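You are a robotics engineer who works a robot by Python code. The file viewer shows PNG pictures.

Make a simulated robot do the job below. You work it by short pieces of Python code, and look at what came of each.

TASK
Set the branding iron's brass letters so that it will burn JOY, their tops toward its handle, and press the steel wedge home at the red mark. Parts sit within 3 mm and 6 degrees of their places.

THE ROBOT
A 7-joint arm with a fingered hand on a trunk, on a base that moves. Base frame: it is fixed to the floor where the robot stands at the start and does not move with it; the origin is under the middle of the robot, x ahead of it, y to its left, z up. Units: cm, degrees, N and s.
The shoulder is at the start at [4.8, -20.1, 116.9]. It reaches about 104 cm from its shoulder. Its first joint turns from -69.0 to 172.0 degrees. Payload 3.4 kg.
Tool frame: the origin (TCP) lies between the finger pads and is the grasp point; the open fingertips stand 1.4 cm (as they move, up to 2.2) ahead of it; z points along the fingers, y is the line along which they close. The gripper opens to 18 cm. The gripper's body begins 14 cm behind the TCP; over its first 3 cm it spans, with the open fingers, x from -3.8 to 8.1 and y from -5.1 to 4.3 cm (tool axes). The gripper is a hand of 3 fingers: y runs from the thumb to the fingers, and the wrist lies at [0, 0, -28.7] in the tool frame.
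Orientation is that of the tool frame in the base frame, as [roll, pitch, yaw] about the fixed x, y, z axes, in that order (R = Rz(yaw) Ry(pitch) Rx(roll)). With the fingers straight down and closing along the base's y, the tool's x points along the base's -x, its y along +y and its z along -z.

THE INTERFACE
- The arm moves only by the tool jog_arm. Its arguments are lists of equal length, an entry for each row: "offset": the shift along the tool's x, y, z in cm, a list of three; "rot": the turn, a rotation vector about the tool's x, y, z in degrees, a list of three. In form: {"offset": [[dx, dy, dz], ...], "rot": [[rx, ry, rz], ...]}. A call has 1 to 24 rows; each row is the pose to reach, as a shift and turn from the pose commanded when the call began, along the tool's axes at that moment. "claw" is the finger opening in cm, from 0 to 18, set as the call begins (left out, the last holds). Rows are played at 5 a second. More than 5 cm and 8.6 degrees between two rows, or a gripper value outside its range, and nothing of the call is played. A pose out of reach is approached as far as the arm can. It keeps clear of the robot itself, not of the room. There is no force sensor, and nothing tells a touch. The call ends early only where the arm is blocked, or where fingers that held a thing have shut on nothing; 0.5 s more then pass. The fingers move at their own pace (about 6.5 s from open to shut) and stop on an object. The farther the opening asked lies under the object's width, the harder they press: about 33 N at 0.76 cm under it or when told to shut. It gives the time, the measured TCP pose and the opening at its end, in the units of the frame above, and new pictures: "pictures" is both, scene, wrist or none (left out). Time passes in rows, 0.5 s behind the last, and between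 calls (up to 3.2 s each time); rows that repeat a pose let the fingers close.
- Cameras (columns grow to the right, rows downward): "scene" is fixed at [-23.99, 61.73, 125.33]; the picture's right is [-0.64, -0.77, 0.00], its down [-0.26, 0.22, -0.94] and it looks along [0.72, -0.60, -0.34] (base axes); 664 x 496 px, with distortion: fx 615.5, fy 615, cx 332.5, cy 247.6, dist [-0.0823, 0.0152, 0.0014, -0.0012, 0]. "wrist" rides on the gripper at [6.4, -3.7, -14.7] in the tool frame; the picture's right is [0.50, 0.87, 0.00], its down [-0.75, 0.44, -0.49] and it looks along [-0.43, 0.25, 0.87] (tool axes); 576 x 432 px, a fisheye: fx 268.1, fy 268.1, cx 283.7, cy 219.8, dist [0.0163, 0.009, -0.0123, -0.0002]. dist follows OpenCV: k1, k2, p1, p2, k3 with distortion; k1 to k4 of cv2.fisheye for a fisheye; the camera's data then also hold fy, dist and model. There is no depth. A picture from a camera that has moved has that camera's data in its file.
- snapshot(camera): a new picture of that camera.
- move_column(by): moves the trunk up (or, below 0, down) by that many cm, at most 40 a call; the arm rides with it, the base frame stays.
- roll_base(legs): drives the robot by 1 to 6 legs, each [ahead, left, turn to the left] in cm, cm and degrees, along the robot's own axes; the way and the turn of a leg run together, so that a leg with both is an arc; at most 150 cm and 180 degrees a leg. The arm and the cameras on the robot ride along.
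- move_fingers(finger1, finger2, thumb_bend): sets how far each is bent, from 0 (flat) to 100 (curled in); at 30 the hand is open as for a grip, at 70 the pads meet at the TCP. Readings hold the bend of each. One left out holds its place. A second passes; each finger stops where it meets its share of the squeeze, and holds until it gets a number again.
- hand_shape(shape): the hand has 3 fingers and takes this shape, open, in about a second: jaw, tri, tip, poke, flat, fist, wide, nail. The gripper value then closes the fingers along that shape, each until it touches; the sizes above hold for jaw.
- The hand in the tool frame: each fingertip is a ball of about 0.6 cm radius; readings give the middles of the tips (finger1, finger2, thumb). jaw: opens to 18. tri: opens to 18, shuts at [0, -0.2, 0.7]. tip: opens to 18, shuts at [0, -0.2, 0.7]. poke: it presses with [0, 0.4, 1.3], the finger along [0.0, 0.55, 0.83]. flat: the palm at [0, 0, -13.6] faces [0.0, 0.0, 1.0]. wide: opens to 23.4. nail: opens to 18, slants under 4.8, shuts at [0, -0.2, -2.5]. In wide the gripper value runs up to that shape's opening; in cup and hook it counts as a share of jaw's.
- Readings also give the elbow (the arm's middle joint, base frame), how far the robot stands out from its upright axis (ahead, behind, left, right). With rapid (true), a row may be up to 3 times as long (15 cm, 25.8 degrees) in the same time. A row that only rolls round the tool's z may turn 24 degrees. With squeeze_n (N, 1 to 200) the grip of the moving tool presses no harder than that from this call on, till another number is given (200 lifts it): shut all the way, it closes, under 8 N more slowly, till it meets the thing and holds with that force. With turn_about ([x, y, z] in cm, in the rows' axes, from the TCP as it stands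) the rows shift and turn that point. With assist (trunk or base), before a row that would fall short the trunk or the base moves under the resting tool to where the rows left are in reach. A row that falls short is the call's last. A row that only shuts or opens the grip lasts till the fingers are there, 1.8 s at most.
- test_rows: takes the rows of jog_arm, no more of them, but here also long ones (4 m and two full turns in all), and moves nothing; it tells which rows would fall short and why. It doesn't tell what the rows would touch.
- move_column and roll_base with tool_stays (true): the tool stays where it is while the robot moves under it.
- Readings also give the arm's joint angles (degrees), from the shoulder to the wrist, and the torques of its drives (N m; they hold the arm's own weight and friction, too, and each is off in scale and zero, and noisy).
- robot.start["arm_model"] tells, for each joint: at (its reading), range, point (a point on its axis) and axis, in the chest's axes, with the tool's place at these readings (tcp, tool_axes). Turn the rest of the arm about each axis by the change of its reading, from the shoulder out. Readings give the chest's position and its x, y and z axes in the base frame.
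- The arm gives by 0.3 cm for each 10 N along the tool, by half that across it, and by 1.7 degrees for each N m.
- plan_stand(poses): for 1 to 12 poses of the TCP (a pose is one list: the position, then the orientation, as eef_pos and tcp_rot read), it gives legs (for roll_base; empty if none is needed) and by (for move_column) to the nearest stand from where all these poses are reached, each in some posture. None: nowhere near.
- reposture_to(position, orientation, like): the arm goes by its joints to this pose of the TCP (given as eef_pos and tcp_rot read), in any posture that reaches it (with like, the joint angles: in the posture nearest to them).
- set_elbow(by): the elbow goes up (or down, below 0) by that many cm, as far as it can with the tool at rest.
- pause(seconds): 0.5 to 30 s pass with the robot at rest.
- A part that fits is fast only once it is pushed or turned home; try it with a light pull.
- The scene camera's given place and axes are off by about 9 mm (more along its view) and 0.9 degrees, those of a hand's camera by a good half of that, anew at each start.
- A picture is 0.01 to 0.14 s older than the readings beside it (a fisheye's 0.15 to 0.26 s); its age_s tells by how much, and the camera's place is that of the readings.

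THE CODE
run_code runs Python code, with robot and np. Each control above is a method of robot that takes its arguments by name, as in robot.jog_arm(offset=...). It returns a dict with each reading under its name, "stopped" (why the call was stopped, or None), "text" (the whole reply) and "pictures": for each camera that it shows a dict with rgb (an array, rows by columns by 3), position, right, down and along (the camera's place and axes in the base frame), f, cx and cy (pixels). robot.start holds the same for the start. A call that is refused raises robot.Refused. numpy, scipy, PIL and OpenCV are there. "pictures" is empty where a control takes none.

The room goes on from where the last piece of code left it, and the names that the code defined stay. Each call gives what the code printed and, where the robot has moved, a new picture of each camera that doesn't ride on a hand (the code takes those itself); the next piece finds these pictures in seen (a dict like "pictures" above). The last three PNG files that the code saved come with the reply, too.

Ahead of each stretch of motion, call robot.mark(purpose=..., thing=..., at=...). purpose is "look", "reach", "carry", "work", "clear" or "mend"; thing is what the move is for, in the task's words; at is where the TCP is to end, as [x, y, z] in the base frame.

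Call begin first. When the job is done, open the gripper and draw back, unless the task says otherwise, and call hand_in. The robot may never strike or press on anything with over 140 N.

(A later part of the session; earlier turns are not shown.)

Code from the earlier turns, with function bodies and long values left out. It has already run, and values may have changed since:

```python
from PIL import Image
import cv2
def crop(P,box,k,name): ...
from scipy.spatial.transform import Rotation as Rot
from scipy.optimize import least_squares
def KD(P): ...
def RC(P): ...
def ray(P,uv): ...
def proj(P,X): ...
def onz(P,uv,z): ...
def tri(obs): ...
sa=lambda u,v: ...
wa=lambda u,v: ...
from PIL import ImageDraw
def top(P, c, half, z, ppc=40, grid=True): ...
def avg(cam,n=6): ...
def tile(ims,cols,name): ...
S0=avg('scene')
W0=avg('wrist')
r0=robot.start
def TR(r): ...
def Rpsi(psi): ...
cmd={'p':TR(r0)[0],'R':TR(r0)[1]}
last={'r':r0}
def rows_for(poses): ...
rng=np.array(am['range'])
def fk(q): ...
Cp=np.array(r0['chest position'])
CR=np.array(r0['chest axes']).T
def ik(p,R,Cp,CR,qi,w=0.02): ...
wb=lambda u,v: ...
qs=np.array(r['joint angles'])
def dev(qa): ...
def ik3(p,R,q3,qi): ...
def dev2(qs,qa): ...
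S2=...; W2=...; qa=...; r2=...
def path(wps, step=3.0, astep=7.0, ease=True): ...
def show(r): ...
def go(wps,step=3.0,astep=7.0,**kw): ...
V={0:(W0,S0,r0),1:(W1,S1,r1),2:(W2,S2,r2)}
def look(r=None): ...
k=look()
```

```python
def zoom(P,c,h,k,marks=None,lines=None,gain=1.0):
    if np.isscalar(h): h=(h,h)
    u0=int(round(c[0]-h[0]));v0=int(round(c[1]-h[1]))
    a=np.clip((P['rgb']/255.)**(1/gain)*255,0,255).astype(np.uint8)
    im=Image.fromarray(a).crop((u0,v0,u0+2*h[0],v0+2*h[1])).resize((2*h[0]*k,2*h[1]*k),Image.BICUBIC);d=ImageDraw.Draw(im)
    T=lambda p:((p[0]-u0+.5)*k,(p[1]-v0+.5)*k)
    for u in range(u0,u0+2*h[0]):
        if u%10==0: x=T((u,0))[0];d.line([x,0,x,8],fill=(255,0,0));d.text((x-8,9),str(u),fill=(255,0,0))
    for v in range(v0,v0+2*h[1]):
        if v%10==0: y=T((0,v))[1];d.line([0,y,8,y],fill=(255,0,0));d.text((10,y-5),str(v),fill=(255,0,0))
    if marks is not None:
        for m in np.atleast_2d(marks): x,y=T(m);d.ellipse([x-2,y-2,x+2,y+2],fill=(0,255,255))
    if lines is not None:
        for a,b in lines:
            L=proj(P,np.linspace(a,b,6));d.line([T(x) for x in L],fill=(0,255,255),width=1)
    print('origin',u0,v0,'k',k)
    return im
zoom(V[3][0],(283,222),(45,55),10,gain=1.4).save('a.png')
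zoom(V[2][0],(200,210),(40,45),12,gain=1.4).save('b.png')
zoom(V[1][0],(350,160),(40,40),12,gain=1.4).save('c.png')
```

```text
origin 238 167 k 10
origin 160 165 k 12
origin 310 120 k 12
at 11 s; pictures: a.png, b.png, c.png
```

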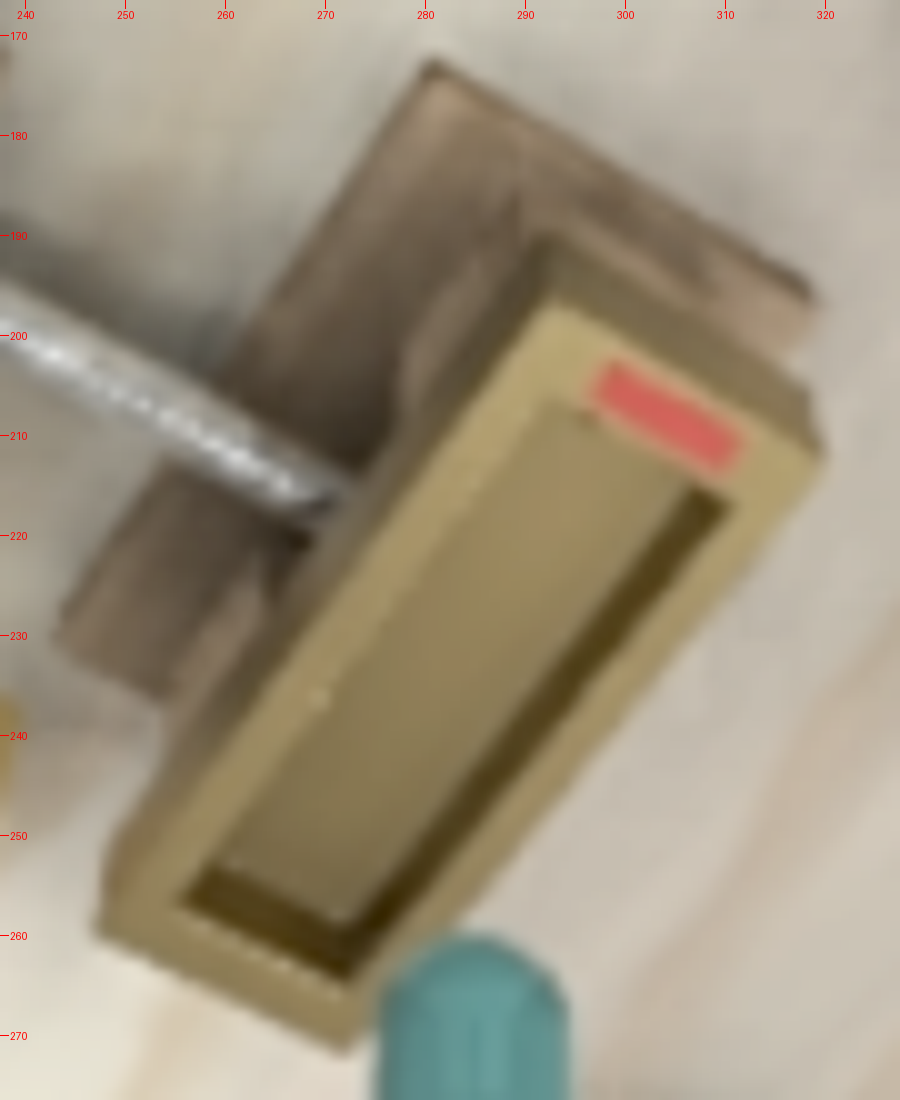

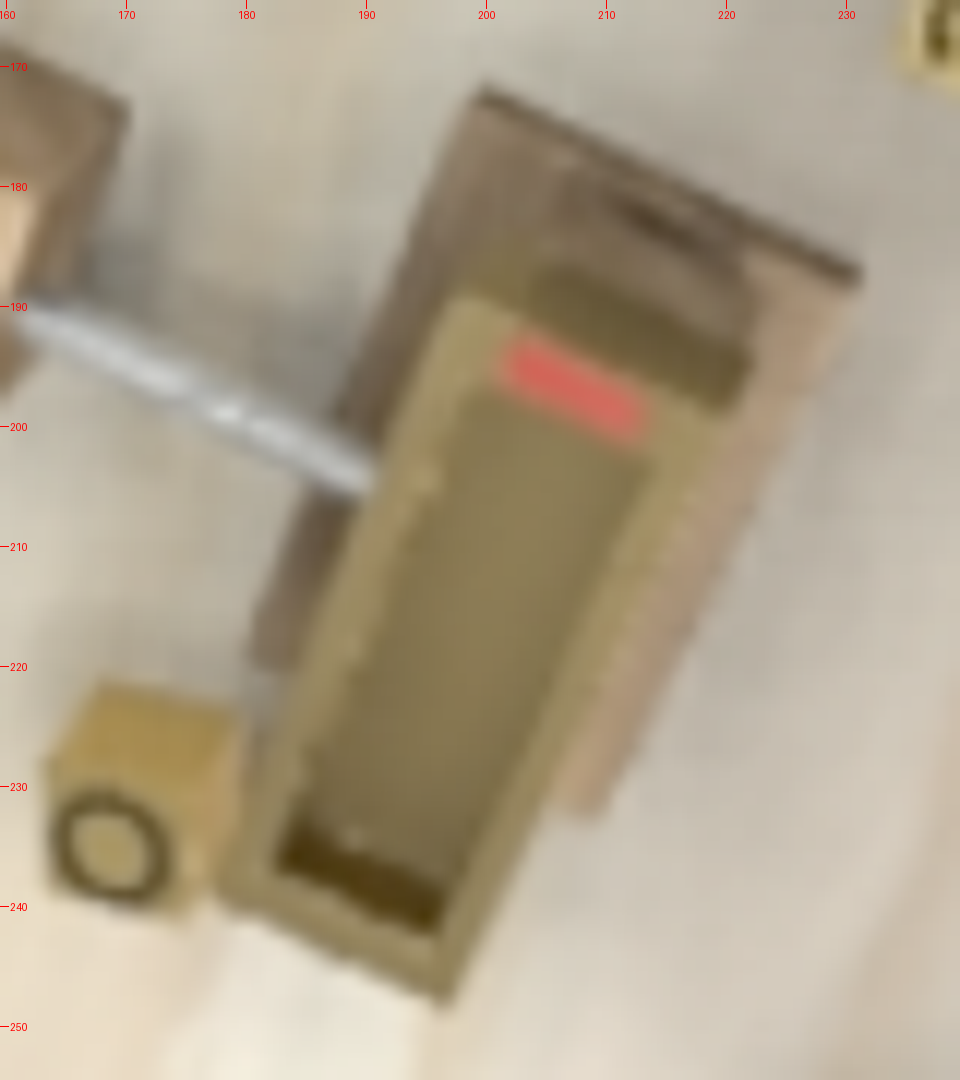

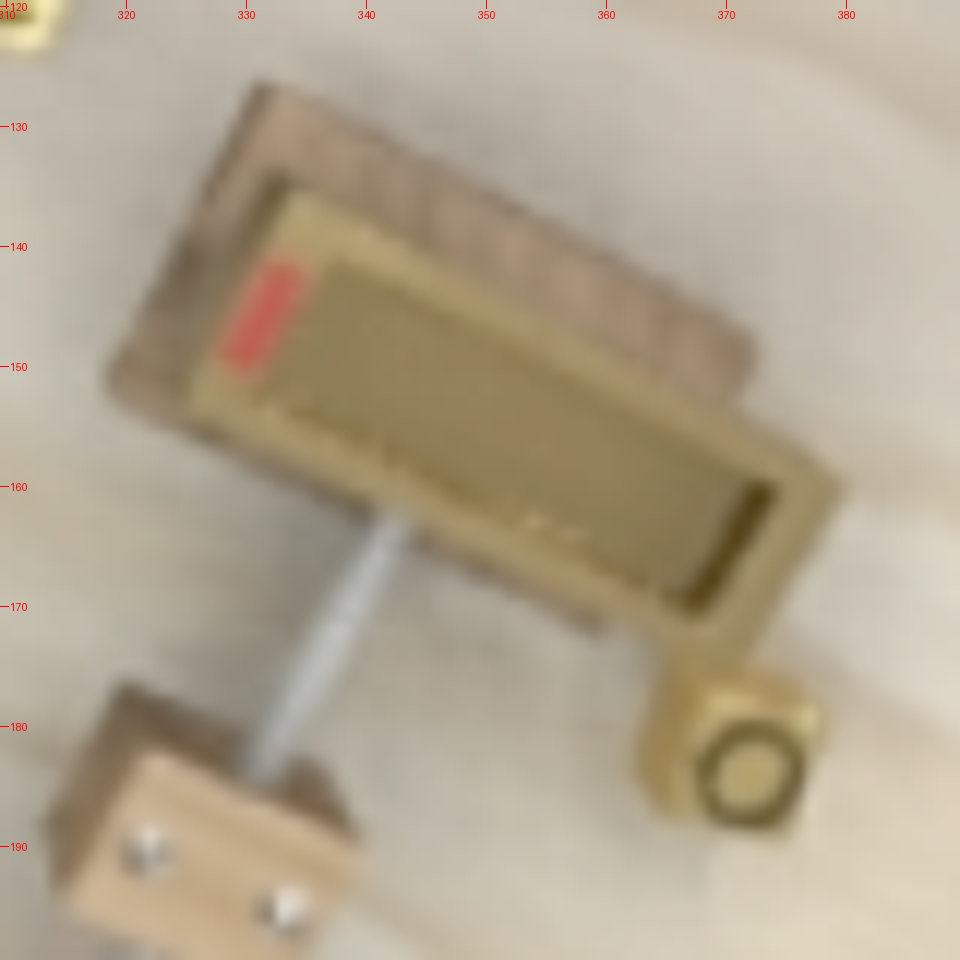

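```python
cal={'he':np.zeros(6),'sc':np.zeros(6),'dv':{}}
def camW(k,he=None,dv=None):
    P=V[k][0];he=cal['he'] if he is None else he; dv=cal['dv'].get(k,np.zeros(6)) if dv is None else dv
    M=Rot.from_matrix(RC(P).T).as_matrix();pos=P['position']+M@he[:3];M=M@Rot.from_rotvec(he[3:],degrees=True).as_matrix()
    tcp=np.array(V[k][2]['eef_pos']);D=Rot.from_rotvec(dv[3:],degrees=True).as_matrix()
    pos=tcp+D@(pos-tcp)+dv[:3];M=D@M
    Q=dict(P);Q['position']=pos;Q['right'],Q['down'],Q['along']=M.T;return Q
def camS(k=0,sc=None):
    P=V[k][1];sc=cal['sc'] if sc is None else sc
    M=Rot.from_matrix(RC(P).T).as_matrix();pos=P['position']+M@sc[:3];M=M@Rot.from_rotvec(sc[3:],degrees=True).as_matrix()
    Q=dict(P);Q['position']=pos;Q['right'],Q['down'],Q['along']=M.T;return Q
def cam(k): return camS(0) if k=='s' else camW(k)
zp=lambda o,k,x,y:np.array([o[0]+x/k-.5,o[1]+y/k-.5])
obs={}
def add(n,k,uv): obs.setdefault(n,{})[k]=np.array(uv,float)
# slot corners: i=inner,o=outer ; F=far(+x) N=near ; L=+y R=-y
for n,xy in dict(iFL=(179,903),iNL=(346,986),iNR=(733,507),oFL=(92,932),oNL=(346,1058),oNR=(829,458),oFR=(553,297)).items(): add(n,3,zp((238,167),10,*xy))
for n,xy in dict(iFL=(273,865),iNL=(436,936),oNL=(447,1010),oNR=(731,416),oFR=(458,288)).items(): add(n,2,zp((160,165),12,*xy))
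for n,xy in dict(iFL=(703,619),iNL=(778,488),oNL=(847,481),oNR=(301,187),oFR=(187,405)).items(): add(n,1,zp((310,120),12,*xy))
for n,xy in dict(iFL=(340,386),iNL=(465,443),iNR=(893,238),iFR=(770,198),oNL=(459,488),oNR=(990,243),oFR=(784,166),oFL=(240,399)).items(): add(n,'s',zp((300,270),12,*xy))
for n in obs: print(n,*tri([(cam(k),uv) for k,uv in obs[n].items() if k!='s'])) if len(obs[n])>2 else None
rough={'C':{3:(692,346),2:(488,335),1:(621,234),0:(742,256)},'V':{3:(706,482),2:(527,447),1:(723,201),0:(836,229)},'O':{3:(455,504),2:(339,471),1:(745,369),0:(842,385)},'Y':{3:(236,185),2:(168,247),1:(551,485),0:(655,496)},'red':{3:(609,417),2:(416,396),1:(664,293),0:(787,316)},'clamp':{3:(429,381),2:(303,374),1:(656,387),0:(766,405)},'L':{3:(608,591),2:(469,541)},'J':{3:(470,684),2:(382,632)}}
roughS={'C':(1075,311),'V':(1112,453),'O':(540,424),'Y':(395,128),'red':(910,238),'clamp':(605,262),'L':(843,606),'J':(229,843)}
Z={'red':88.5,'clamp':86.3}
def match(Pref,uvref,P,uv,z,half=1.05,srch=.7,ppc=20):
    c=onz(Pref,uvref,z);c2=onz(P,uv,z)
    if np.isscalar(half): half=(half,half)
    A=np.array(top(Pref,c,half,z,ppc,False)).astype(np.float32);B=np.array(top(P,c2,(half[0]+srch,half[1]+srch),z,ppc,False)).astype(np.float32)
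    m=cv2.matchTemplate(B,A,cv2.TM_CCOEFF_NORMED);i,j=np.unravel_index(m.argmax(),m.shape)
    sp=lambda a,b,c:(a-c)/(2*(a-2*b+c))
    di=sp(*m[i-1:i+2,j]) if 0<i<m.shape[0]-1 else 0;dj=sp(*m[i,j-1:j+2]) if 0<j<m.shape[1]-1 else 0
    return proj(P,c2+[srch-(i+di)/ppc,srch-(j+dj)/ppc,0]),m.max()
ims=[]
for n,d in rough.items():
    z=Z.get(n,85.2);add(n,3,wa(*d[3]));h={'red':(1.2,.5),'clamp':(.8,1.8)}.get(n,1.0)
    for k in [3,2,1,0,'s']:
        if k!='s' and k not in d: ims.append(Image.new('RGB',(150,150)));continue
        uv,sc_=match(cam(3),obs[n][3],cam(k),sa(*roughS[n]) if k=='s' else wa(*d[k]),z,h);print(n,k,round(float(sc_),2),end='; ')
        if sc_>.6: add(n,k,uv)
        ims.append(top(cam(k),onz(cam(k),uv,z),1.5,z,50,False))
tile(ims,5,'a.png')
```

```text
iFL [36.72 11.73 86.77] [array([0.3, 0.2]), array([-0.1, -0.4]), array([0.2, 0.1])]
iNL [34.49 11.53 86.71] [array([ 0.4, -0.1]), array([-0.3, -0.2]), array([0.3, 0. ])]
oNL [33.87 12.34 86.82] [array([0.5, 0. ]), array([ 0. , -0.4]), array([0.3, 0.3])]
oNR [34.66  3.1  86.49] [array([-0.5,  0.6]), array([ 0.1, -0.1]), array([-0.4, -0.2])]
oFR [38.08  3.42 86.59] [array([-0.4,  0.7]), array([ 0. , -0.2]), array([-0.3, -0.2])]
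C 3 1.0; C 2 0.87; C 1 0.92; C 0 0.82; C s 0.42; V 3 1.0; V 2 0.88; V 1 0.91; V 0 0.84; V s 0.53; O 3 1.0; O 2 0.94; O 1 0.94; O 0 0.93; O s 0.81; Y 3 1.0; Y 2 0.9; Y 1 0.84; Y 0 0.81; Y s 0.67; red 3 1.0; red 2 0.82; red 1 0.8; red 0 0.77; red s 0.37; clamp 3 1.0; clamp 2 0.8; clamp 1 0.56; clamp 0 0.62; clamp s 0.63; L 3 1.0; L 2 0.94; L s 0.51; J 3 1.0; J 2 0.93; J s 0.83;
at 11 s; pictures: a.png
```

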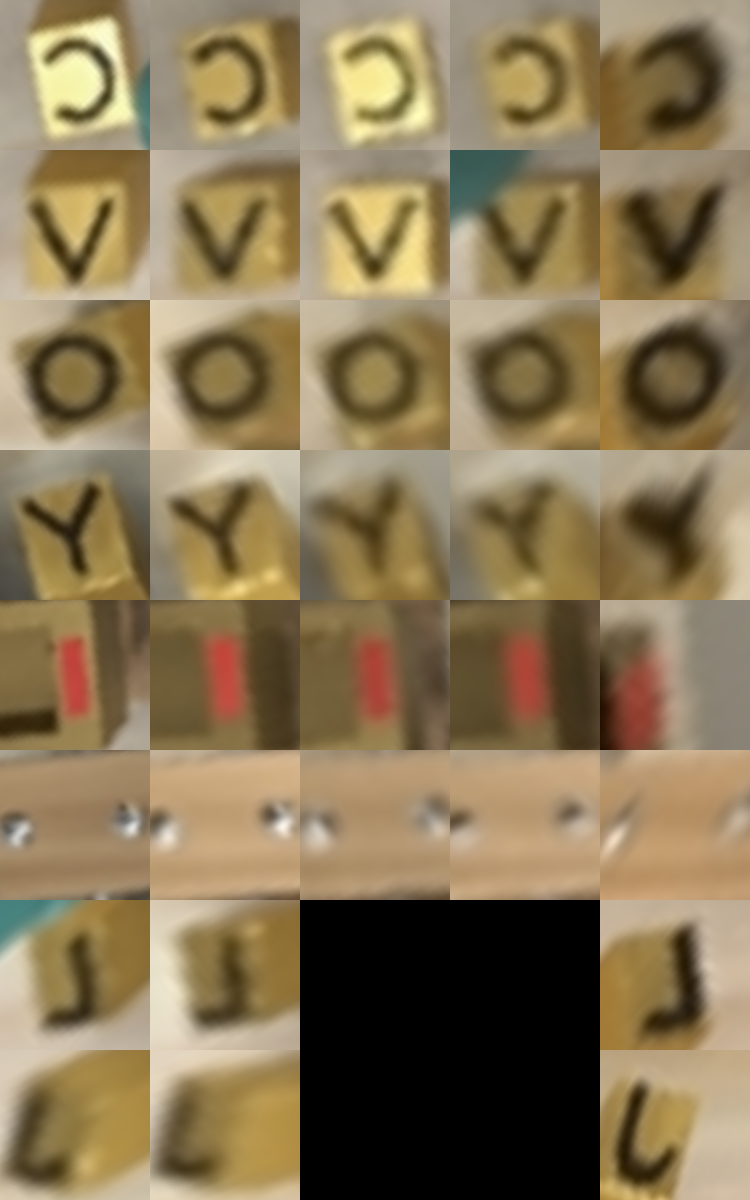

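```python
def tipsB(r): p,R=TR(r);return p+np.array(r['fingertips'])@R.T
ims=[]
for k in range(4):
    for t in proj(V[k][1],tipsB(V[k][2])): ims.append(zoom(V[k][1],t+[-4,-12],12,12))
tile(ims,3,'a.png')
ims=[]
for k in (2,3):
    for t in proj(V[k][0],tipsB(V[k][2])): ims.append(zoom(V[k][0],t,20,10,marks=t))
tile(ims,3,'b.png')
```

```text
origin 447 83 k 12
origin 367 73 k 12
origin 462 72 k 12
origin 421 93 k 12
origin 336 80 k 12
origin 442 79 k 12
origin 498 159 k 12
origin 435 178 k 12
origin 389 152 k 12
origin 386 207 k 12
origin 346 222 k 12
origin 325 203 k 12
origin 398 116 k 10
origin 266 287 k 10
origin 131 116 k 10
origin 344 138 k 10
origin 264 248 k 10
origin 185 138 k 10
at 11 s; pictures: a.png, b.png
```

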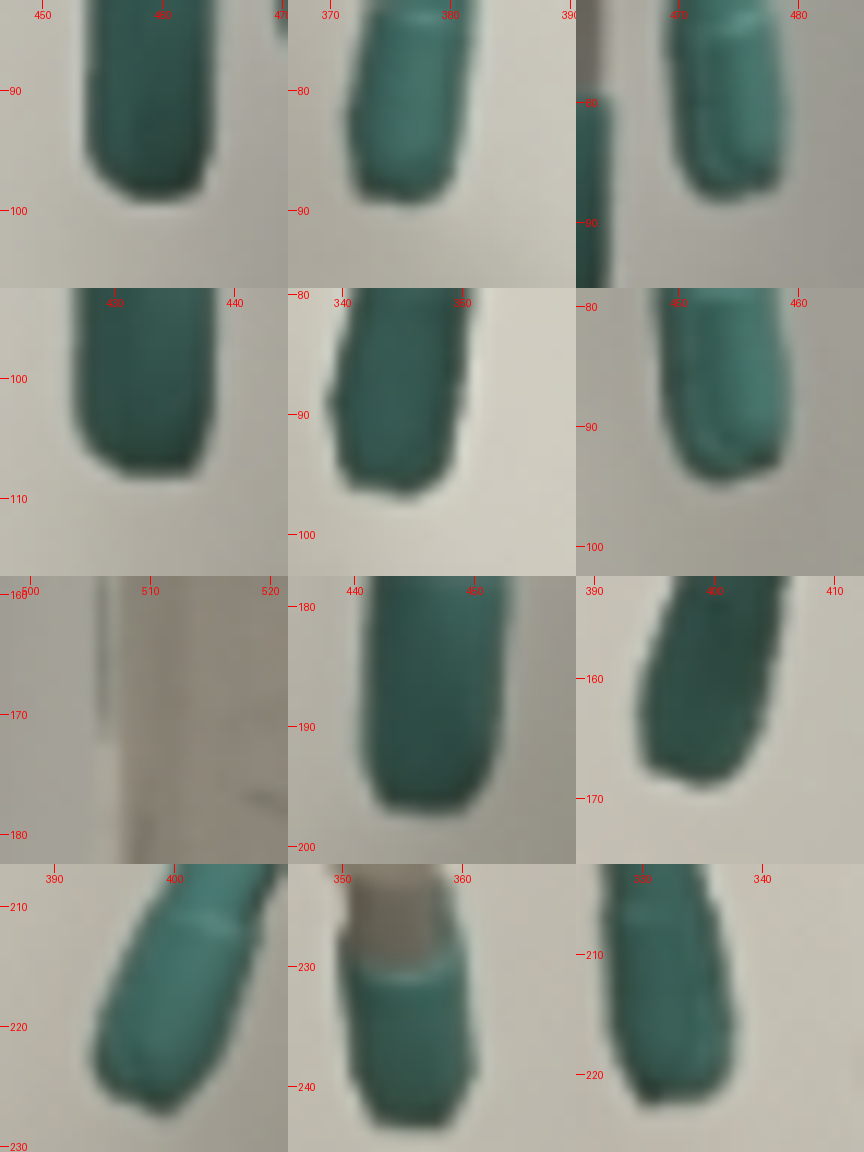

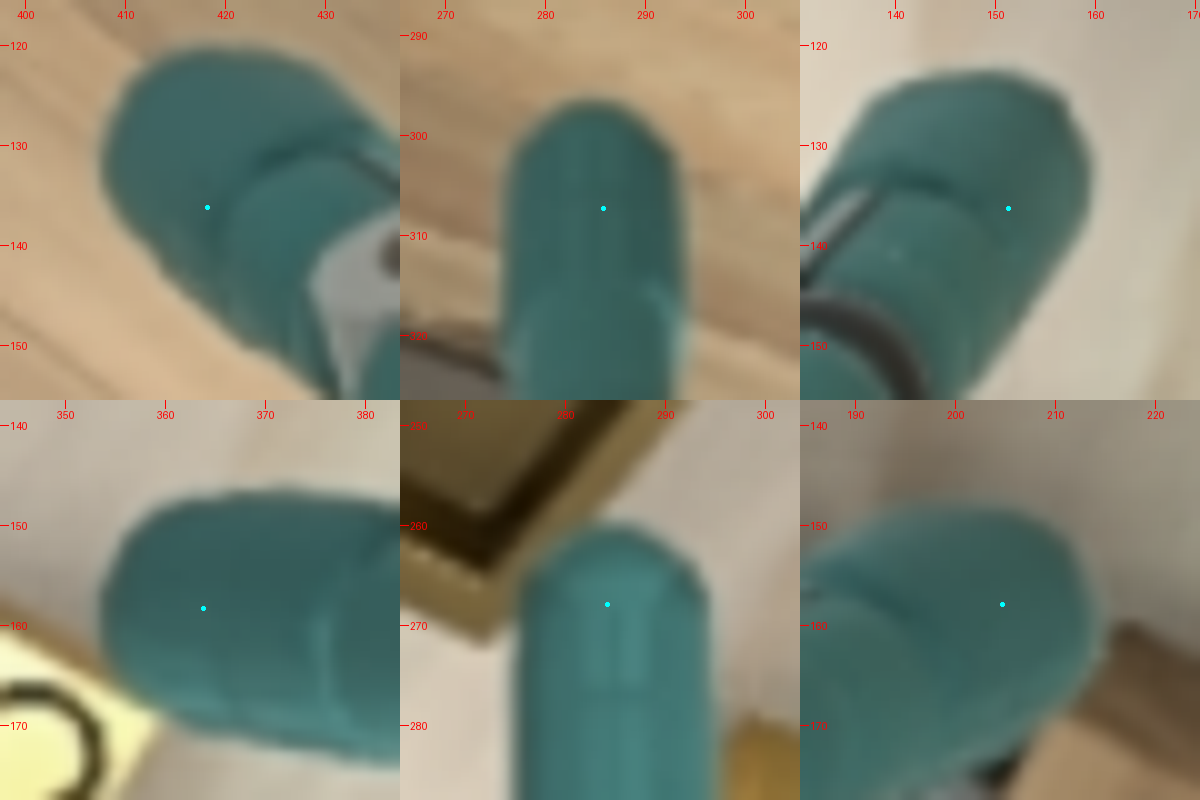

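```python
for k in V:
    p,R=TR(V[k][2]);P=V[k][0];print(k,R.T@(P['position']-p),(R.T@RC(P).T).T.ravel().round(3).tolist())
al=np.radians(29.5);c30,s30=np.cos(np.pi/6),.5
Mn=np.array([[.5,c30,0],[-np.cos(al)*c30,np.cos(al)*s30,-np.sin(al)],[-np.sin(al)*c30,np.sin(al)*s30,np.cos(al)]]).T;pn=np.array([6.4,-3.7,-14.7])
def toolpose(k,dv=None):
    P=V[k][0];R=Rot.from_matrix(RC(P).T@Mn.T).as_matrix();p=P['position']-R@pn
    dv=cal['dv'].get(k,np.zeros(6)) if dv is None else dv
    return p+dv[:3],Rot.from_rotvec(dv[3:],degrees=True).as_matrix()@R
def mount(he=None):
    he=cal['he'] if he is None else he
    return pn+Mn@he[:3],Mn@Rot.from_rotvec(he[3:],degrees=True).as_matrix()
def camW(k,he=None,dv=None):
    p,R=toolpose(k,dv);a,M=mount(he);Q=dict(V[k][0]);Q['position']=p+R@a;Q['right'],Q['down'],Q['along']=(R@M).T;return Q
def camT(k,he=None):
    a,M=mount(he);Q=dict(V[k][0]);Q['position']=a;Q['right'],Q['down'],Q['along']=M.T;return Q
tipS=[(0,0,459,94.5),(0,1,376.2,85.2),(0,2,474.5,84),(1,0,432.7,103),(1,1,344.2,92.2),(1,2,454,90.3),(2,1,446.2,192),(2,2,398.6,164.2),(3,0,398.3,222.5),(3,1,355.7,238.8),(3,2,332.7,218.2)]
tipW=[(2,0,419,131.7),(2,1,285,305.5),(2,2,148.5,133.5),(3,0,364.5,158),(3,1,284.8,269),(3,2,204,158.5)]
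X={}
def BA(verbose=True):
    names=[n for n in obs if len(obs[n])>1];ks=sorted({k for n in names for k in obs[n] if k!='s'})
    x0=np.r_[cal['he'],cal['sc'],np.concatenate([cal['dv'].get(k,np.zeros(6)) for k in ks]),np.concatenate([tri([(cam(k),uv) for k,uv in obs[n].items()])[0] for n in names])]
    def f(x,v=False):
        he,sc=x[:6],x[6:12];dv=x[12:12+6*len(ks)].reshape(-1,6);Xs=x[12+6*len(ks):].reshape(-1,3)
        C={k:camW(k,he,dv[i]) for i,k in enumerate(ks)};C['s']=camS(0,sc);res=[]
        for k in C:
            idx=[i for i,n in enumerate(names) if k in obs[n]]
            e=np.atleast_2d(proj(C[k],Xs[idx]))-np.array([obs[names[i]][k] for i in idx]);res.append(e.ravel()/(.5 if k=='s' else .35))
            if v: print(k,'rms',np.sqrt((e**2).mean()).round(2),'max',np.abs(e).max().round(2),names[idx[np.abs(e).max(1).argmax()]])
        e=proj(C['s'],np.array([tipsB(V[k][2])[i] for k,i,_,_ in tipS]))-np.array(tipS)[:,2:];res.append(e.ravel()/1.)
        if v: print('tipS',np.sqrt((e**2).mean()))
        e=proj(camT(0,he),np.array([V[k][2]['fingertips'][i] for k,i,_,_ in tipW]))-np.array(tipW)[:,2:];res.append(e.ravel()/1.2)
        if v: print('tipW',e.ravel())
        res+= [he/[.3,.3,.45,.35,.35,.35],sc/[.6,.6,1,.7,.7,.7],(dv/[.05,.05,.05,.12,.12,.12]).ravel()]
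        return np.concatenate(res)
    s=least_squares(f,x0,loss='soft_l1',f_scale=2);x=s.x;f(x,verbose)
    sd=np.sqrt(np.diag(np.linalg.inv(s.jac.T@s.jac)))
    cal['he'],cal['sc']=x[:6],x[6:12]
    for i,k in enumerate(ks): cal['dv'][k]=x[12+6*i:18+6*i]
    for i,n in enumerate(names):
        X[n]=x[12+6*len(ks)+3*i:][:3]
        if verbose: print(n,X[n],sd[12+6*len(ks)+3*i:][:3])
    print('he',cal['he'],sd[:6],'sc',cal['sc'])
    if verbose: print(cal['dv'])
BA()
```

```text
0 [  6.42  -3.72 -14.63] [0.501, 0.866, -0.001, -0.754, 0.435, -0.493, -0.426, 0.248, 0.87]
1 [  6.23  -3.69 -14.71] [0.5, 0.866, -0.0, -0.753, 0.434, -0.494, -0.428, 0.247, 0.87]
2 [  6.51  -3.8  -14.75] [0.5, 0.866, 0.001, -0.754, 0.436, -0.492, -0.426, 0.245, 0.871]
3 [  6.27  -3.68 -14.83] [0.5, 0.866, -0.0, -0.754, 0.435, -0.492, -0.426, 0.246, 0.871]
0 rms 0.14 max 0.33 clamp
1 rms 0.26 max 0.74 oNR
2 rms 0.14 max 0.3 iNL
3 rms 0.11 max 0.25 oNL
s rms 0.29 max 0.78 oNL
tipS 0.7739083428291882
tipW [-0.46 -0.18  1.13 -0.54  1.17 -0.3  -0.59  0.48 -0.3  -0.36 -0.22  0.5 ]
iFL [36.83 11.34 87.59] [0.08 0.08 0.11]
iNL [34.68 11.16 87.55] [0.08 0.08 0.11]
iNR [35.35  3.78 87.71] [0.08 0.07 0.11]
oFL [37.36 12.33 87.53] [0.09 0.09 0.11]
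oNL [34.04 12.01 87.57] [0.08 0.09 0.11]
oNR [34.82  2.84 87.48] [0.07 0.07 0.11]
oFR [38.13  3.15 87.53] [0.07 0.07 0.11]
C [34.5  -1.45 84.47] [0.07 0.06 0.15]
V [27.67  4.35 84.41] [0.08 0.08 0.15]
O [38.97 15.04 84.48] [0.09 0.1  0.12]
Y [59.65  5.51 84.44] [0.13 0.1  0.16]
red [36.54  3.4  87.72] [0.07 0.07 0.14]
clamp [44.54  8.33 85.37] [0.08 0.08 0.12]
L [26.47 15.13 84.41] [0.14 0.18 0.23]
J [28.04 31.53 84.39] [0.14 0.15 0.14]
he [-0.    0.02  0.04 -0.28 -0.12  0.3 ] [0.06 0.06 0.07 0.13 0.14 0.15] sc [ 0.09  0.23  1.99 -0.64  0.52  0.53]
{0: array([ 0.03,  0.02,  0.01,  0.09, -0.13, -0.04]), 1: array([-0.03, -0.05,  0.  , -0.09,  0.09,  0.07]), 2: array([ 0.09,  0.04, -0.01,  0.02, -0.13, -0.06]), 3: array([-0.15, -0.05,  0.03, -0.04,  0.15, -0.02])}
at 11 s; pictures: none, as the robot has not moved
```

```python
def Rz(a): return Rot.from_euler('z',a,degrees=True).as_matrix()
def boxE(c,psi,d,w,z0,z1,P=None,R=None):
    R=Rz(psi) if R is None else R
    C=np.array([c[0],c[1],(z0+z1)/2]);h=np.array([d,w,z1-z0])/2;E=[]
    vis=lambda a,s: True if P is None else (R[:,a]*s)@(P['position']-(C+R[:,a]*s*h[a]))>0
    for a in range(3):
        b,cc=[i for i in range(3) if i!=a]
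        for sb in (-1,1):
            for sc in (-1,1):
                if vis(b,sb) or vis(cc,sc):
                    m=C+R[:,b]*sb*h[b]+R[:,cc]*sc*h[cc];E.append((m-R[:,a]*h[a],m+R[:,a]*h[a]))
    return E
print('table',tri([(cam('s'),(497,331.5)),(cam(0),wa(742,101)),(cam(1),wa(617,73)),(cam(2),wa(682,339))]))
print('table far',tri([(cam('s'),sa(480,62)),(cam(0),wa(532,504)),(cam(1),wa(433,494)),(cam(2),wa(155,86))]))
print('sign',tri([(cam('s'),(252,180)),(cam(0),wa(596,636)),(cam(1),wa(478,624))]),tri([(cam('s'),(253,222)),(cam(0),wa(594,579)),(cam(2),wa(56,188)),(cam(3),wa(88,83))]))
print('board',tri([(cam('s'),(211,340)),(cam(0),wa(847,470)),(cam(1),wa(764,460)),(cam(3),wa(308,515))]),tri([(cam('s'),(137.5,139.5)),(cam(1),wa(743,748))]))
print('handle end',tri([(cam('s'),sa(275,155)),(cam(1),wa(582,507)),(cam(2),wa(150,292)),(cam(3),wa(203,246))]))
r=go([((54.5,4,93),Rpsi(15))],step=1.6,claw=5.5)
k=look();crop(V[k][0],(0,0,576,432),2,'a.png');zoom(V[k][1],(300,230),(70,80),6).save('b.png')
```

```text
table (array([22.44, -8.63, 81.69]), [array([-0.7, -0.1]), array([ 0.6, -0.6]), array([0.4, 0.4]), array([ 0.4, -1.1])])
table far (array([68.54, -4.53, 81.82]), [array([0.5, 0.1]), array([-0.3,  0.5]), array([0.6, 0.2]), array([ 0.3, -0.3])])
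sign (array([68.03,  2.87, 97.67]), [array([-0.8, -0.7]), array([ 0.4, -0.8]), array([-0.6, -0.1])]) (array([68.24,  3.04, 89.91]), [array([-1.1, -1.2]), array([-0.1, -0.4]), array([ 1. , -0.3]), array([ 0.4, -0.1])])
board (array([46.53, 24.72, 82.38]), [array([-0.9, -0.5]), array([-0.5, -0.4]), array([-0. ,  0.2]), array([0.7, 0.5])]) (array([ 61.16,  25.85, 108.55]), [array([0.6, 1. ]), array([0.2, 0.9])])
handle end (array([60.28,  9.84, 84.31]), [array([1.3, 0.9]), array([0.6, 0.5]), array([-0.3, -0.3]), array([-0.9,  0. ])])
t 13.1 pos [54.57, 4.03, 93.14] rot [179.7, -0.2, -75.2] w 5.48 bend [58.0, 58.0, 58.0] 
 tips [[2.86, 1.69, 0.69], [-2.91, 1.73, 0.71], [-0.01, -3.38, 0.8]] 
 q [115.2, 27.2, -112.9, 83.2, -70.9, 79.6, 35.7] tau [24.81, 0.68, 8.86, -2.92, 0.53, -0.3, 0.09] stopped None
 cmd [54.5  4.  93. ]
view 4
origin 230 150 k 6
at 13 s; pictures: scene, a.png, b.png
```

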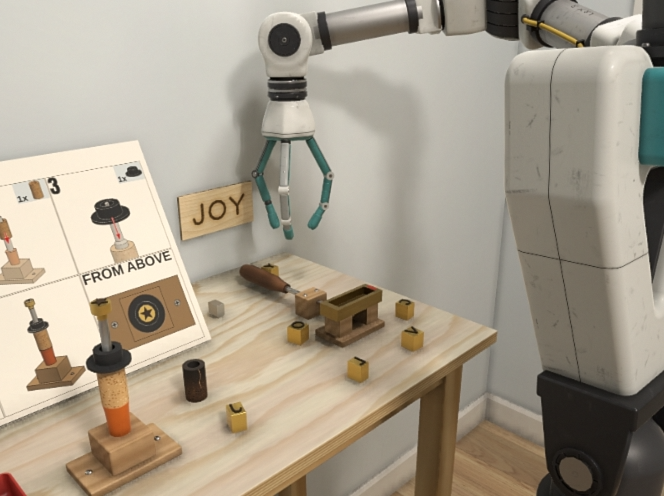

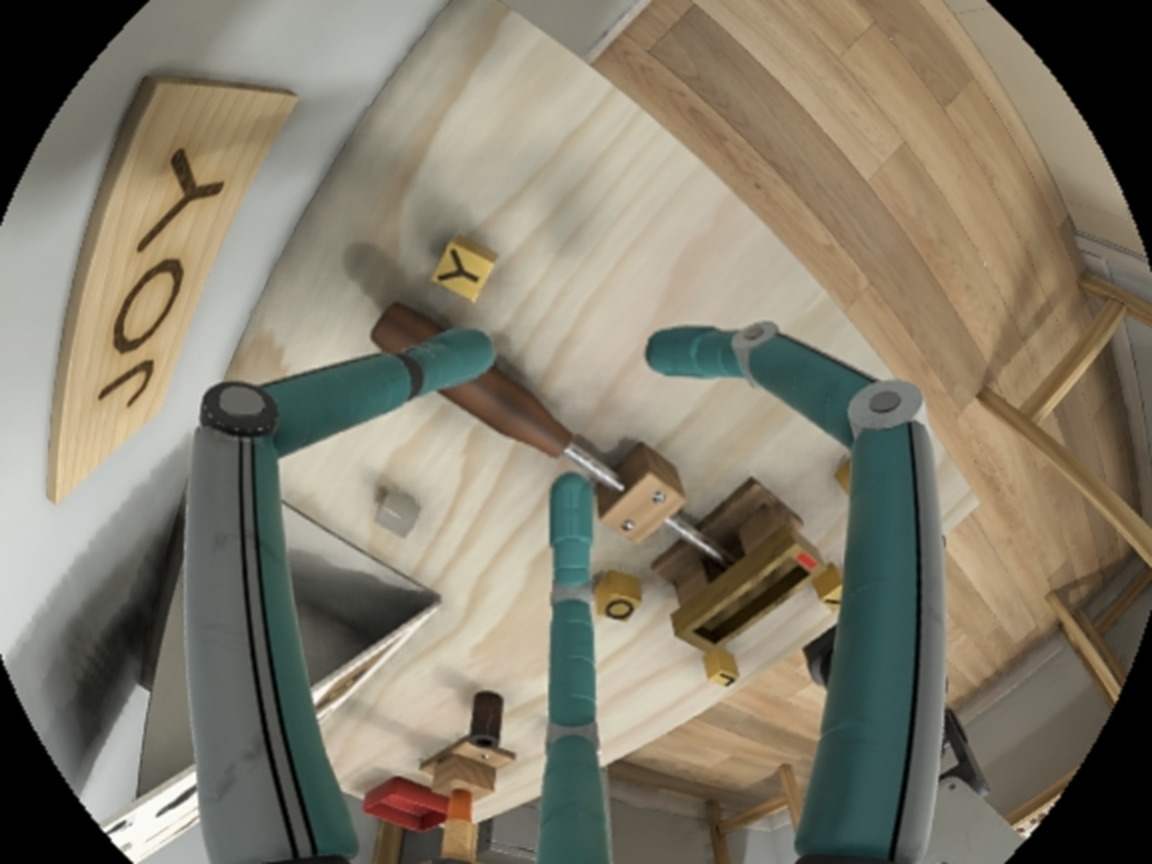

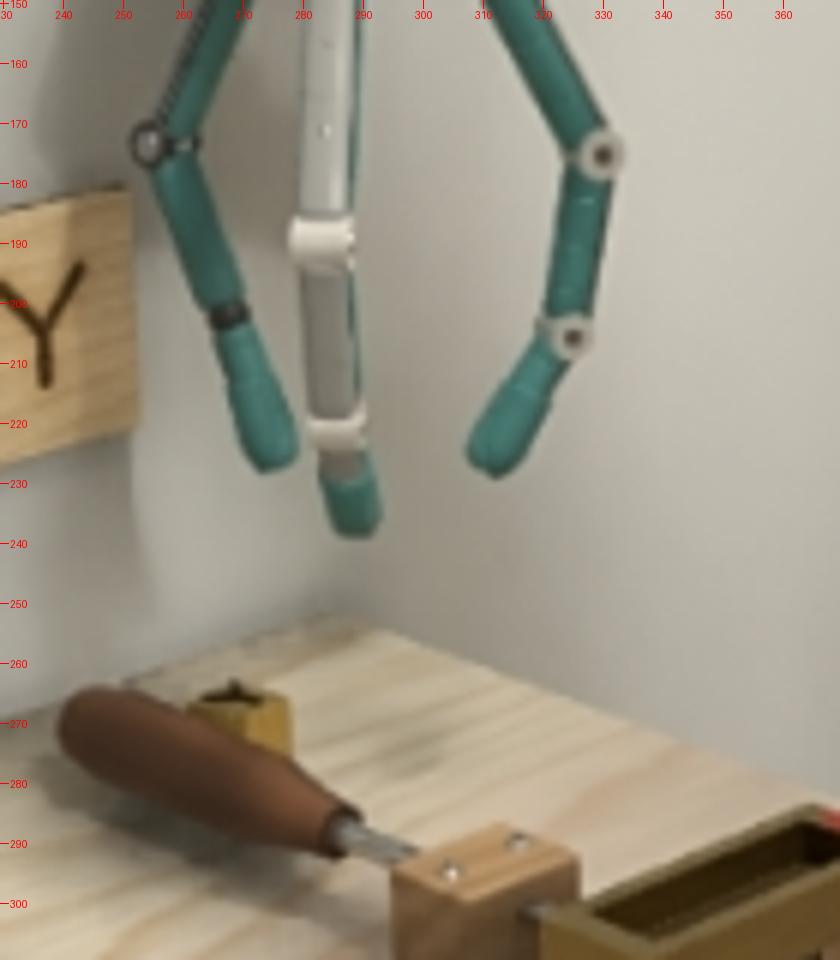

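```python
from scipy.ndimage import map_coordinates,gaussian_filter
def addview(k,names,thr=.75):
    ims=[]
    for n in names:
        h={'red':(1.2,.5),'clamp':(.8,1.8)}.get(n,1.0);z=X[n][2];u0=proj(cam(k),X[n])
        uv,sc_=match(cam(3),obs[n][3],cam(k),u0,z,h);print(n,k,round(float(sc_),2),uv-u0,end='; ')
        if sc_>thr: add(n,k,uv)
    print()
addview(4,['Y','O','red','clamp','L'])
BA()
tile([top(cam(4),(59.5,5.5),2.5,84.3,120),top(cam(4),(53.2,19.7),2.5,83.8,120),top(cam(3),(39,15),2.5,84.3,120),top(cam(3),(59.5,5.5),2.5,84.3,120)],2,'a.png')
Sx=camS(4)
tile([zoom(Sx,proj(Sx,c),20,15) for c in [(28,31.3,83.2),(39,15,83.2),(53.2,19.7,83),(27.7,4.3,83.2)]],2,'b.png')
zoom(cam(4),(372,290),(45,45),12,gain=1.6).save('c.png')
```

```text
Y 4 0.84 [-1.43 -3.59]; O 4 0.91 [-0.62 -2.46]; red 4 0.9 [-0.51 -3.63]; clamp 4 0.55 [-0.36 -2.1 ]; L 4 0.91 [ 0.07 -1.87]; 
0 rms 0.16 max 0.36 clamp
1 rms 0.27 max 0.75 oNR
2 rms 0.14 max 0.29 iNL
3 rms 0.12 max 0.27 oNL
4 rms 0.18 max 0.48 red
s rms 0.3 max 0.86 oNL
tipS 0.9538179441401052
tipW [-0.59 -0.77  1.87 -0.73  1.38  0.29 -0.57  0.11  0.29 -0.52  0.02  0.81]
iFL [36.96 11.39 87.48] [0.06 0.07 0.1 ]
iNL [34.79 11.21 87.44] [0.07 0.08 0.1 ]
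iNR [35.43  3.81 87.59] [0.07 0.07 0.1 ]
oFL [37.49 12.38 87.42] [0.07 0.08 0.11]
oNL [34.16 12.07 87.46] [0.07 0.08 0.1 ]
oNR [34.89  2.86 87.37] [0.06 0.06 0.1 ]
oFR [38.22  3.16 87.41] [0.06 0.06 0.1 ]
C [34.56 -1.44 84.35] [0.06 0.06 0.14]
V [27.74  4.41 84.29] [0.08 0.08 0.15]
O [39.12 15.11 84.33] [0.07 0.08 0.11]
Y [59.9   5.47 84.23] [0.07 0.07 0.13]
red [36.62  3.44 87.53] [0.06 0.06 0.1 ]
clamp [44.69  8.35 85.22] [0.06 0.07 0.12]
L [26.6  15.21 84.33] [0.11 0.12 0.15]
J [28.23 31.68 84.26] [0.11 0.13 0.14]
he [ 0.01  0.02  0.02 -0.29 -0.24  0.53] [0.06 0.06 0.07 0.12 0.12 0.14] sc [-0.14  0.07  1.62 -0.78  0.6   0.63]
{0: array([ 0.03, -0.  ,  0.01,  0.03, -0.14, -0.04]), 1: array([-0.03, -0.06,  0.  , -0.1 ,  0.05,  0.07]), 2: array([ 0.1 ,  0.02, -0.02, -0.02, -0.15, -0.08]), 3: array([-0.05, -0.09, -0.  , -0.08,  0.1 , -0.02]), 4: array([-0.06,  0.06,  0.05,  0.03,  0.12, -0.06])}
origin 223 392 k 15
origin 279 312 k 15
origin 198 289 k 15
origin 390 317 k 15
origin 327 245 k 12
at 13 s; pictures: a.png, b.png, c.png
```

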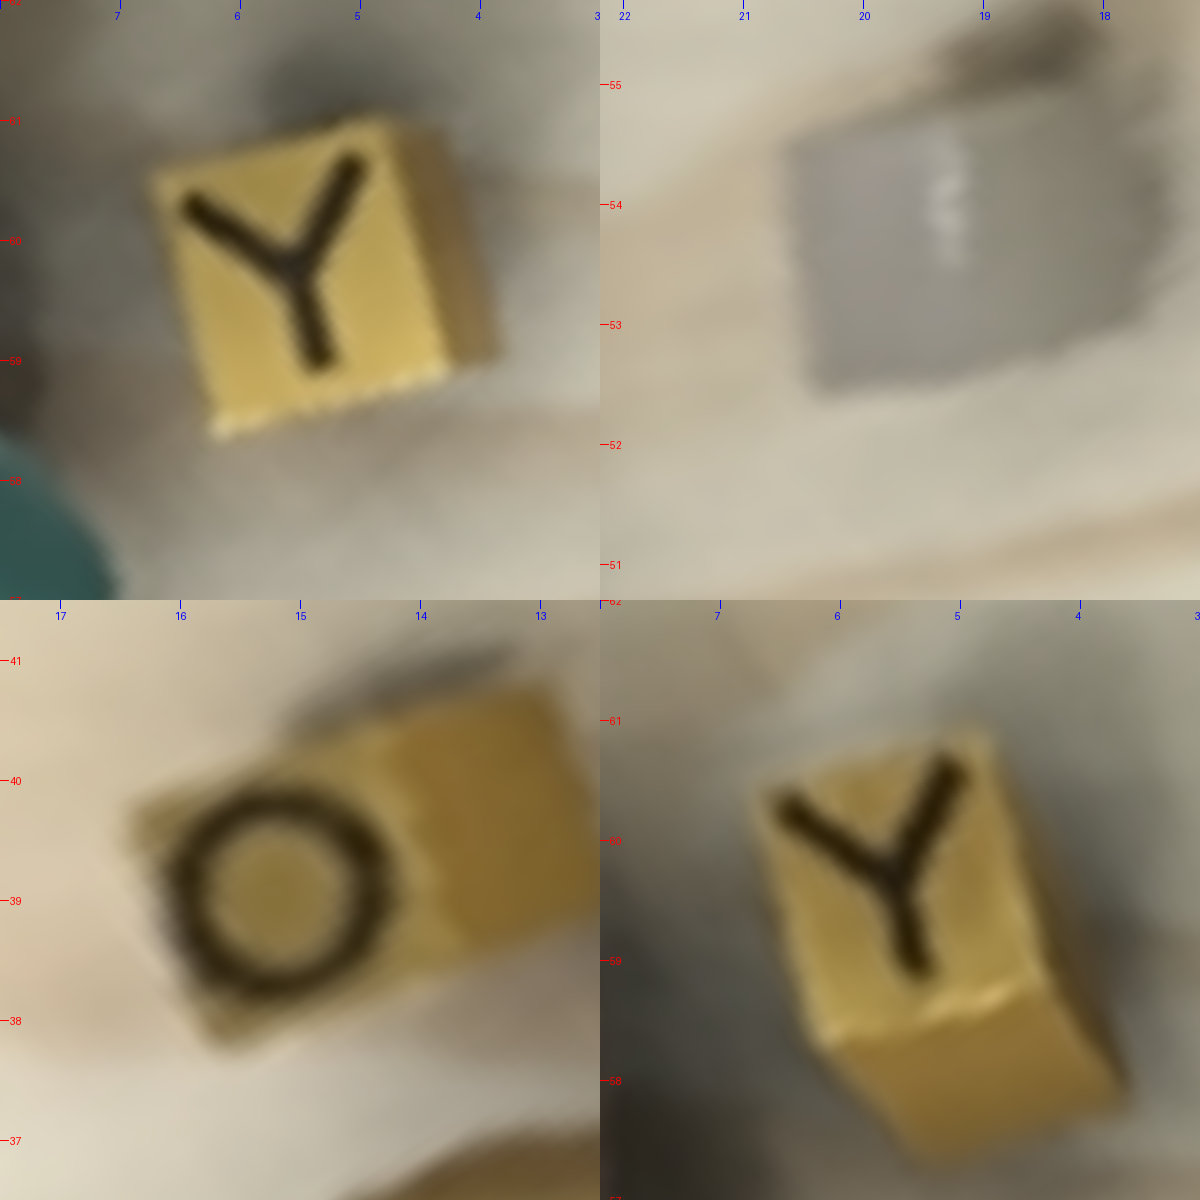

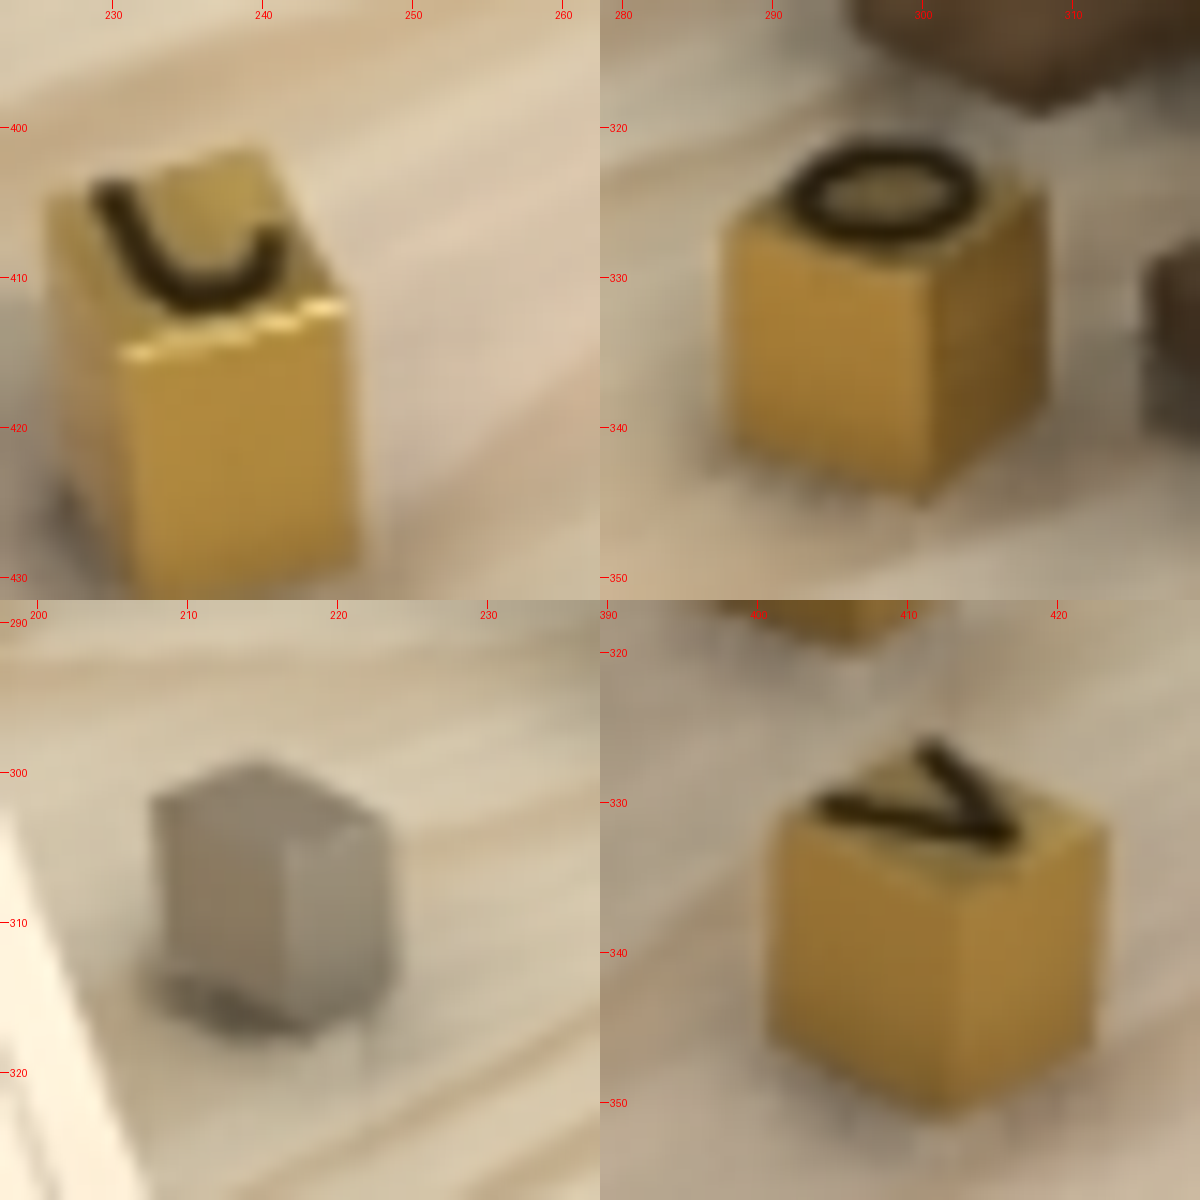

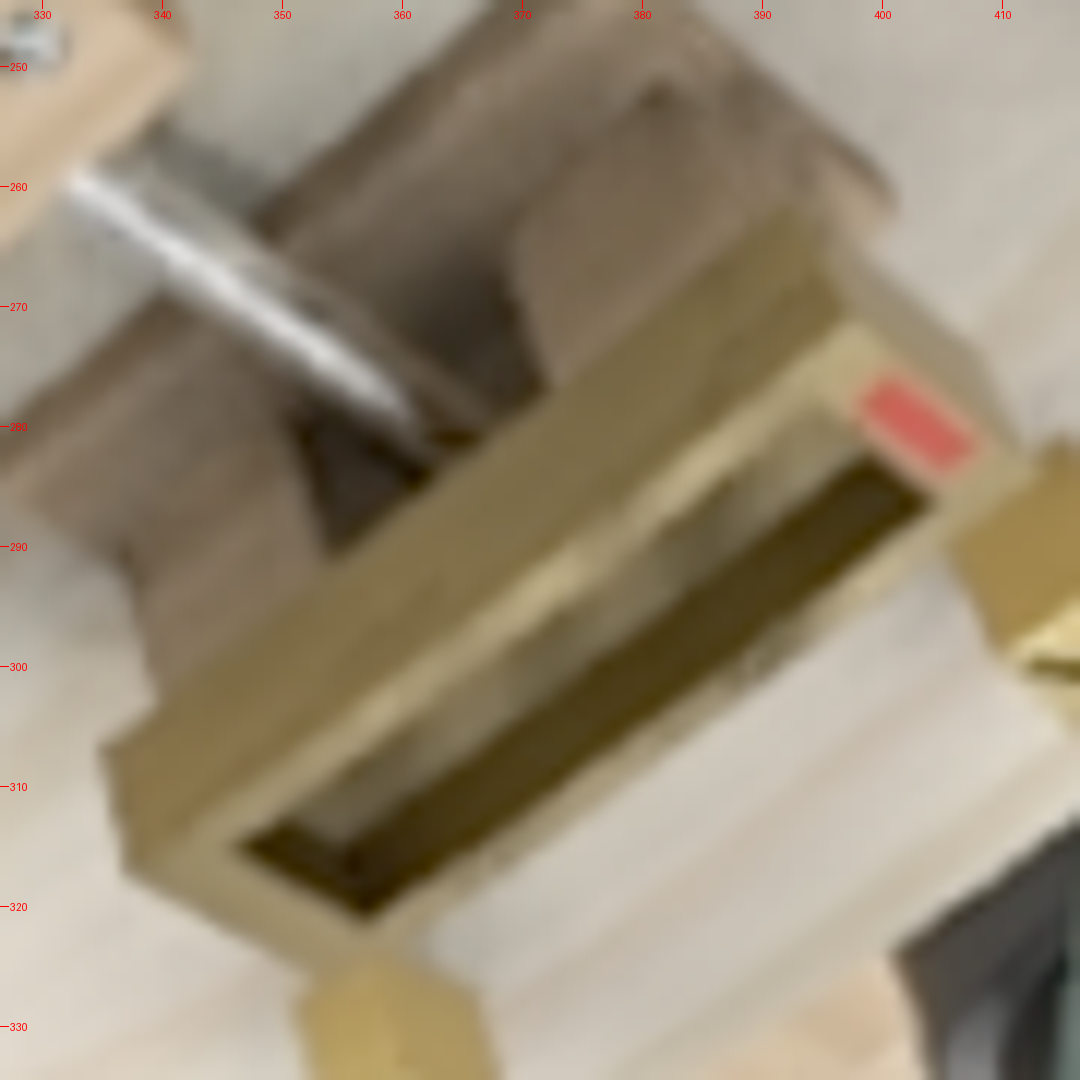

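```python
for n,xy in dict(iFL=(232,848),iNL=(367,924),iNR=(937,502),oFL=(124,872),oFR=(851,319)).items(): add(n,4,zp((327,245),12,*xy))
add('bNL',4,zp((327,245),12,345,845));add('bNL',3,zp((238,167),10,345,925));add('bNL',2,zp((160,165),12,447,890))
BA(False)
for n in ['iFL','iNL','iNR','bNL','oFL','oNL','oNR','oFR','Y']: print(n,X[n])
print('iFR',onz(cam('s'),obs['iFR']['s'],X['iFL'][2]))
def fitcorners(data,x0,fix={}):
    # data: (P,(sx,sy,top),uv); params x,y,psi,d,w,z0,z1
    def f(x):
        e=[proj(P,np.r_[x[:2],0]+Rz(x[2])@[s[0]*x[3]/2,s[1]*x[4]/2,x[6] if s[2] else x[5]])-uv for P,s,uv in data]
        return np.r_[np.ravel(e),[100*(x[i]-v) for i,v in fix.items()]]
    s=least_squares(f,x0);return s.x,np.abs(s.fun).max()
Sx=cam('s')
dJ=[(Sx,s,zp((223,392),15,*xy)) for s,xy in [((1,1,1),(42,192)),((1,-1,1),(262,142)),((-1,-1,1),(355,301)),((-1,1,1),(122,357)),((-1,-1,0),(362,568))]]
dO=[(Sx,s,zp((279,312),15,xy[0]-600,xy[1])) for s,xy in [((1,1,1),(720,226)),((-1,1,1),(928,272)),((-1,-1,1),(1052,182)),((-1,-1,0),(1052,408)),((-1,1,0),(928,508)),((1,1,0),(724,452))]]
dV=[(Sx,s,zp((390,317),15,xy[0]-600,xy[1]-600)) for s,xy in [((1,1,1),(772,816)),((-1,1,1),(958,897)),((-1,-1,1),(1113,822)),((-1,-1,0),(1097,1045)),((-1,1,0),(945,1130)),((1,1,0),(764,1045))]]
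dW=[(Sx,s,zp((198,289),15,xy[0],xy[1]-600)) for s,xy in [((1,1,1),(148,797)),((1,-1,1),(258,757)),((-1,-1,1),(393,818)),((-1,1,1),(285,858))]]
tp=lambda k,c,half,z,ppc,u,v:proj(cam(k),[c[0]+half-v/ppc,c[1]+half-u/ppc,z])
dW+=[(cam(4),s,tp(4,(53.2,19.7),2.5,83.8,120,xy[0]-600,xy[1])) for s,xy in [((1,1,1),(780,138)),((-1,1,1),(813,402))]]
dY=[(cam(4),s,tp(4,(59.5,5.5),2.5,84.3,120,*xy)) for s,xy in [((1,1,1),(146,174)),((1,-1,1),(388,114)),((-1,-1,1),(453,378)),((-1,1,1),(213,441)),((-1,-1,0),(506,361))]]
dY+=[(cam(3),s,tp(3,(59.5,5.5),2.5,84.3,120,xy[0]-600,xy[1]-600)) for s,xy in [((1,1,1),(745,782)),((1,-1,1),(988,725)),((-1,-1,1),(1045,985)),((-1,1,1),(810,1045)),((-1,-1,0),(1135,1105)),((-1,1,0),(915,1168))]]
print('J',fitcorners(dJ,[28,31,-14,2.2,1.6,81.8,84.2],{5:81.8}))
print('O',fitcorners(dO,[39,15,20,2.2,2,81.8,84.2],{5:81.8}))
print('V',fitcorners(dV,[28,4,0,2.2,2,81.8,84.2],{5:81.8}))
print('W',fitcorners(dW,[53,20,5,2.2,1.4,81.8,84],{5:81.8}))
print('Y',fitcorners(dY,[59.7,5.5,14,2.2,2,81.8,84.2]))
```

```text
he [-0.    0.03  0.   -0.3  -0.21  0.53] [0.06 0.06 0.07 0.12 0.12 0.13] sc [-0.14  0.09  1.6  -0.77  0.6   0.64]
iFL [36.96 11.41 87.46]
iNL [34.79 11.23 87.44]
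iNR [35.43  3.82 87.54]
bNL [34.88 11.21 86.44]
oFL [37.49 12.39 87.42]
oNL [34.15 12.08 87.46]
oNR [34.89  2.87 87.36]
oFR [38.21  3.18 87.42]
Y [59.9   5.48 84.23]
iFR [37.51  3.99 87.46]
J (array([ 28.04,  32.23, -16.32,   2.23,   1.7 ,  81.8 ,  84.18]), np.float64(0.4627139894829213))
O (array([39.15, 15.09, 20.59,  2.27,  2.19, 81.8 , 84.22]), np.float64(0.3811516331996927))
V (array([27.38,  4.25,  2.66,  2.19,  2.18, 81.8 , 84.18]), np.float64(0.19441274847696377))
W (array([53.59, 19.79,  7.73,  2.21,  1.34, 81.8 , 83.96]), np.float64(0.346179205938995))
Y (array([59.7 ,  5.56, 14.09,  2.27,  2.08, 81.94, 84.17]), np.float64(0.5031355067974062))
at 13 s; pictures: none, as the robot has not moved
```

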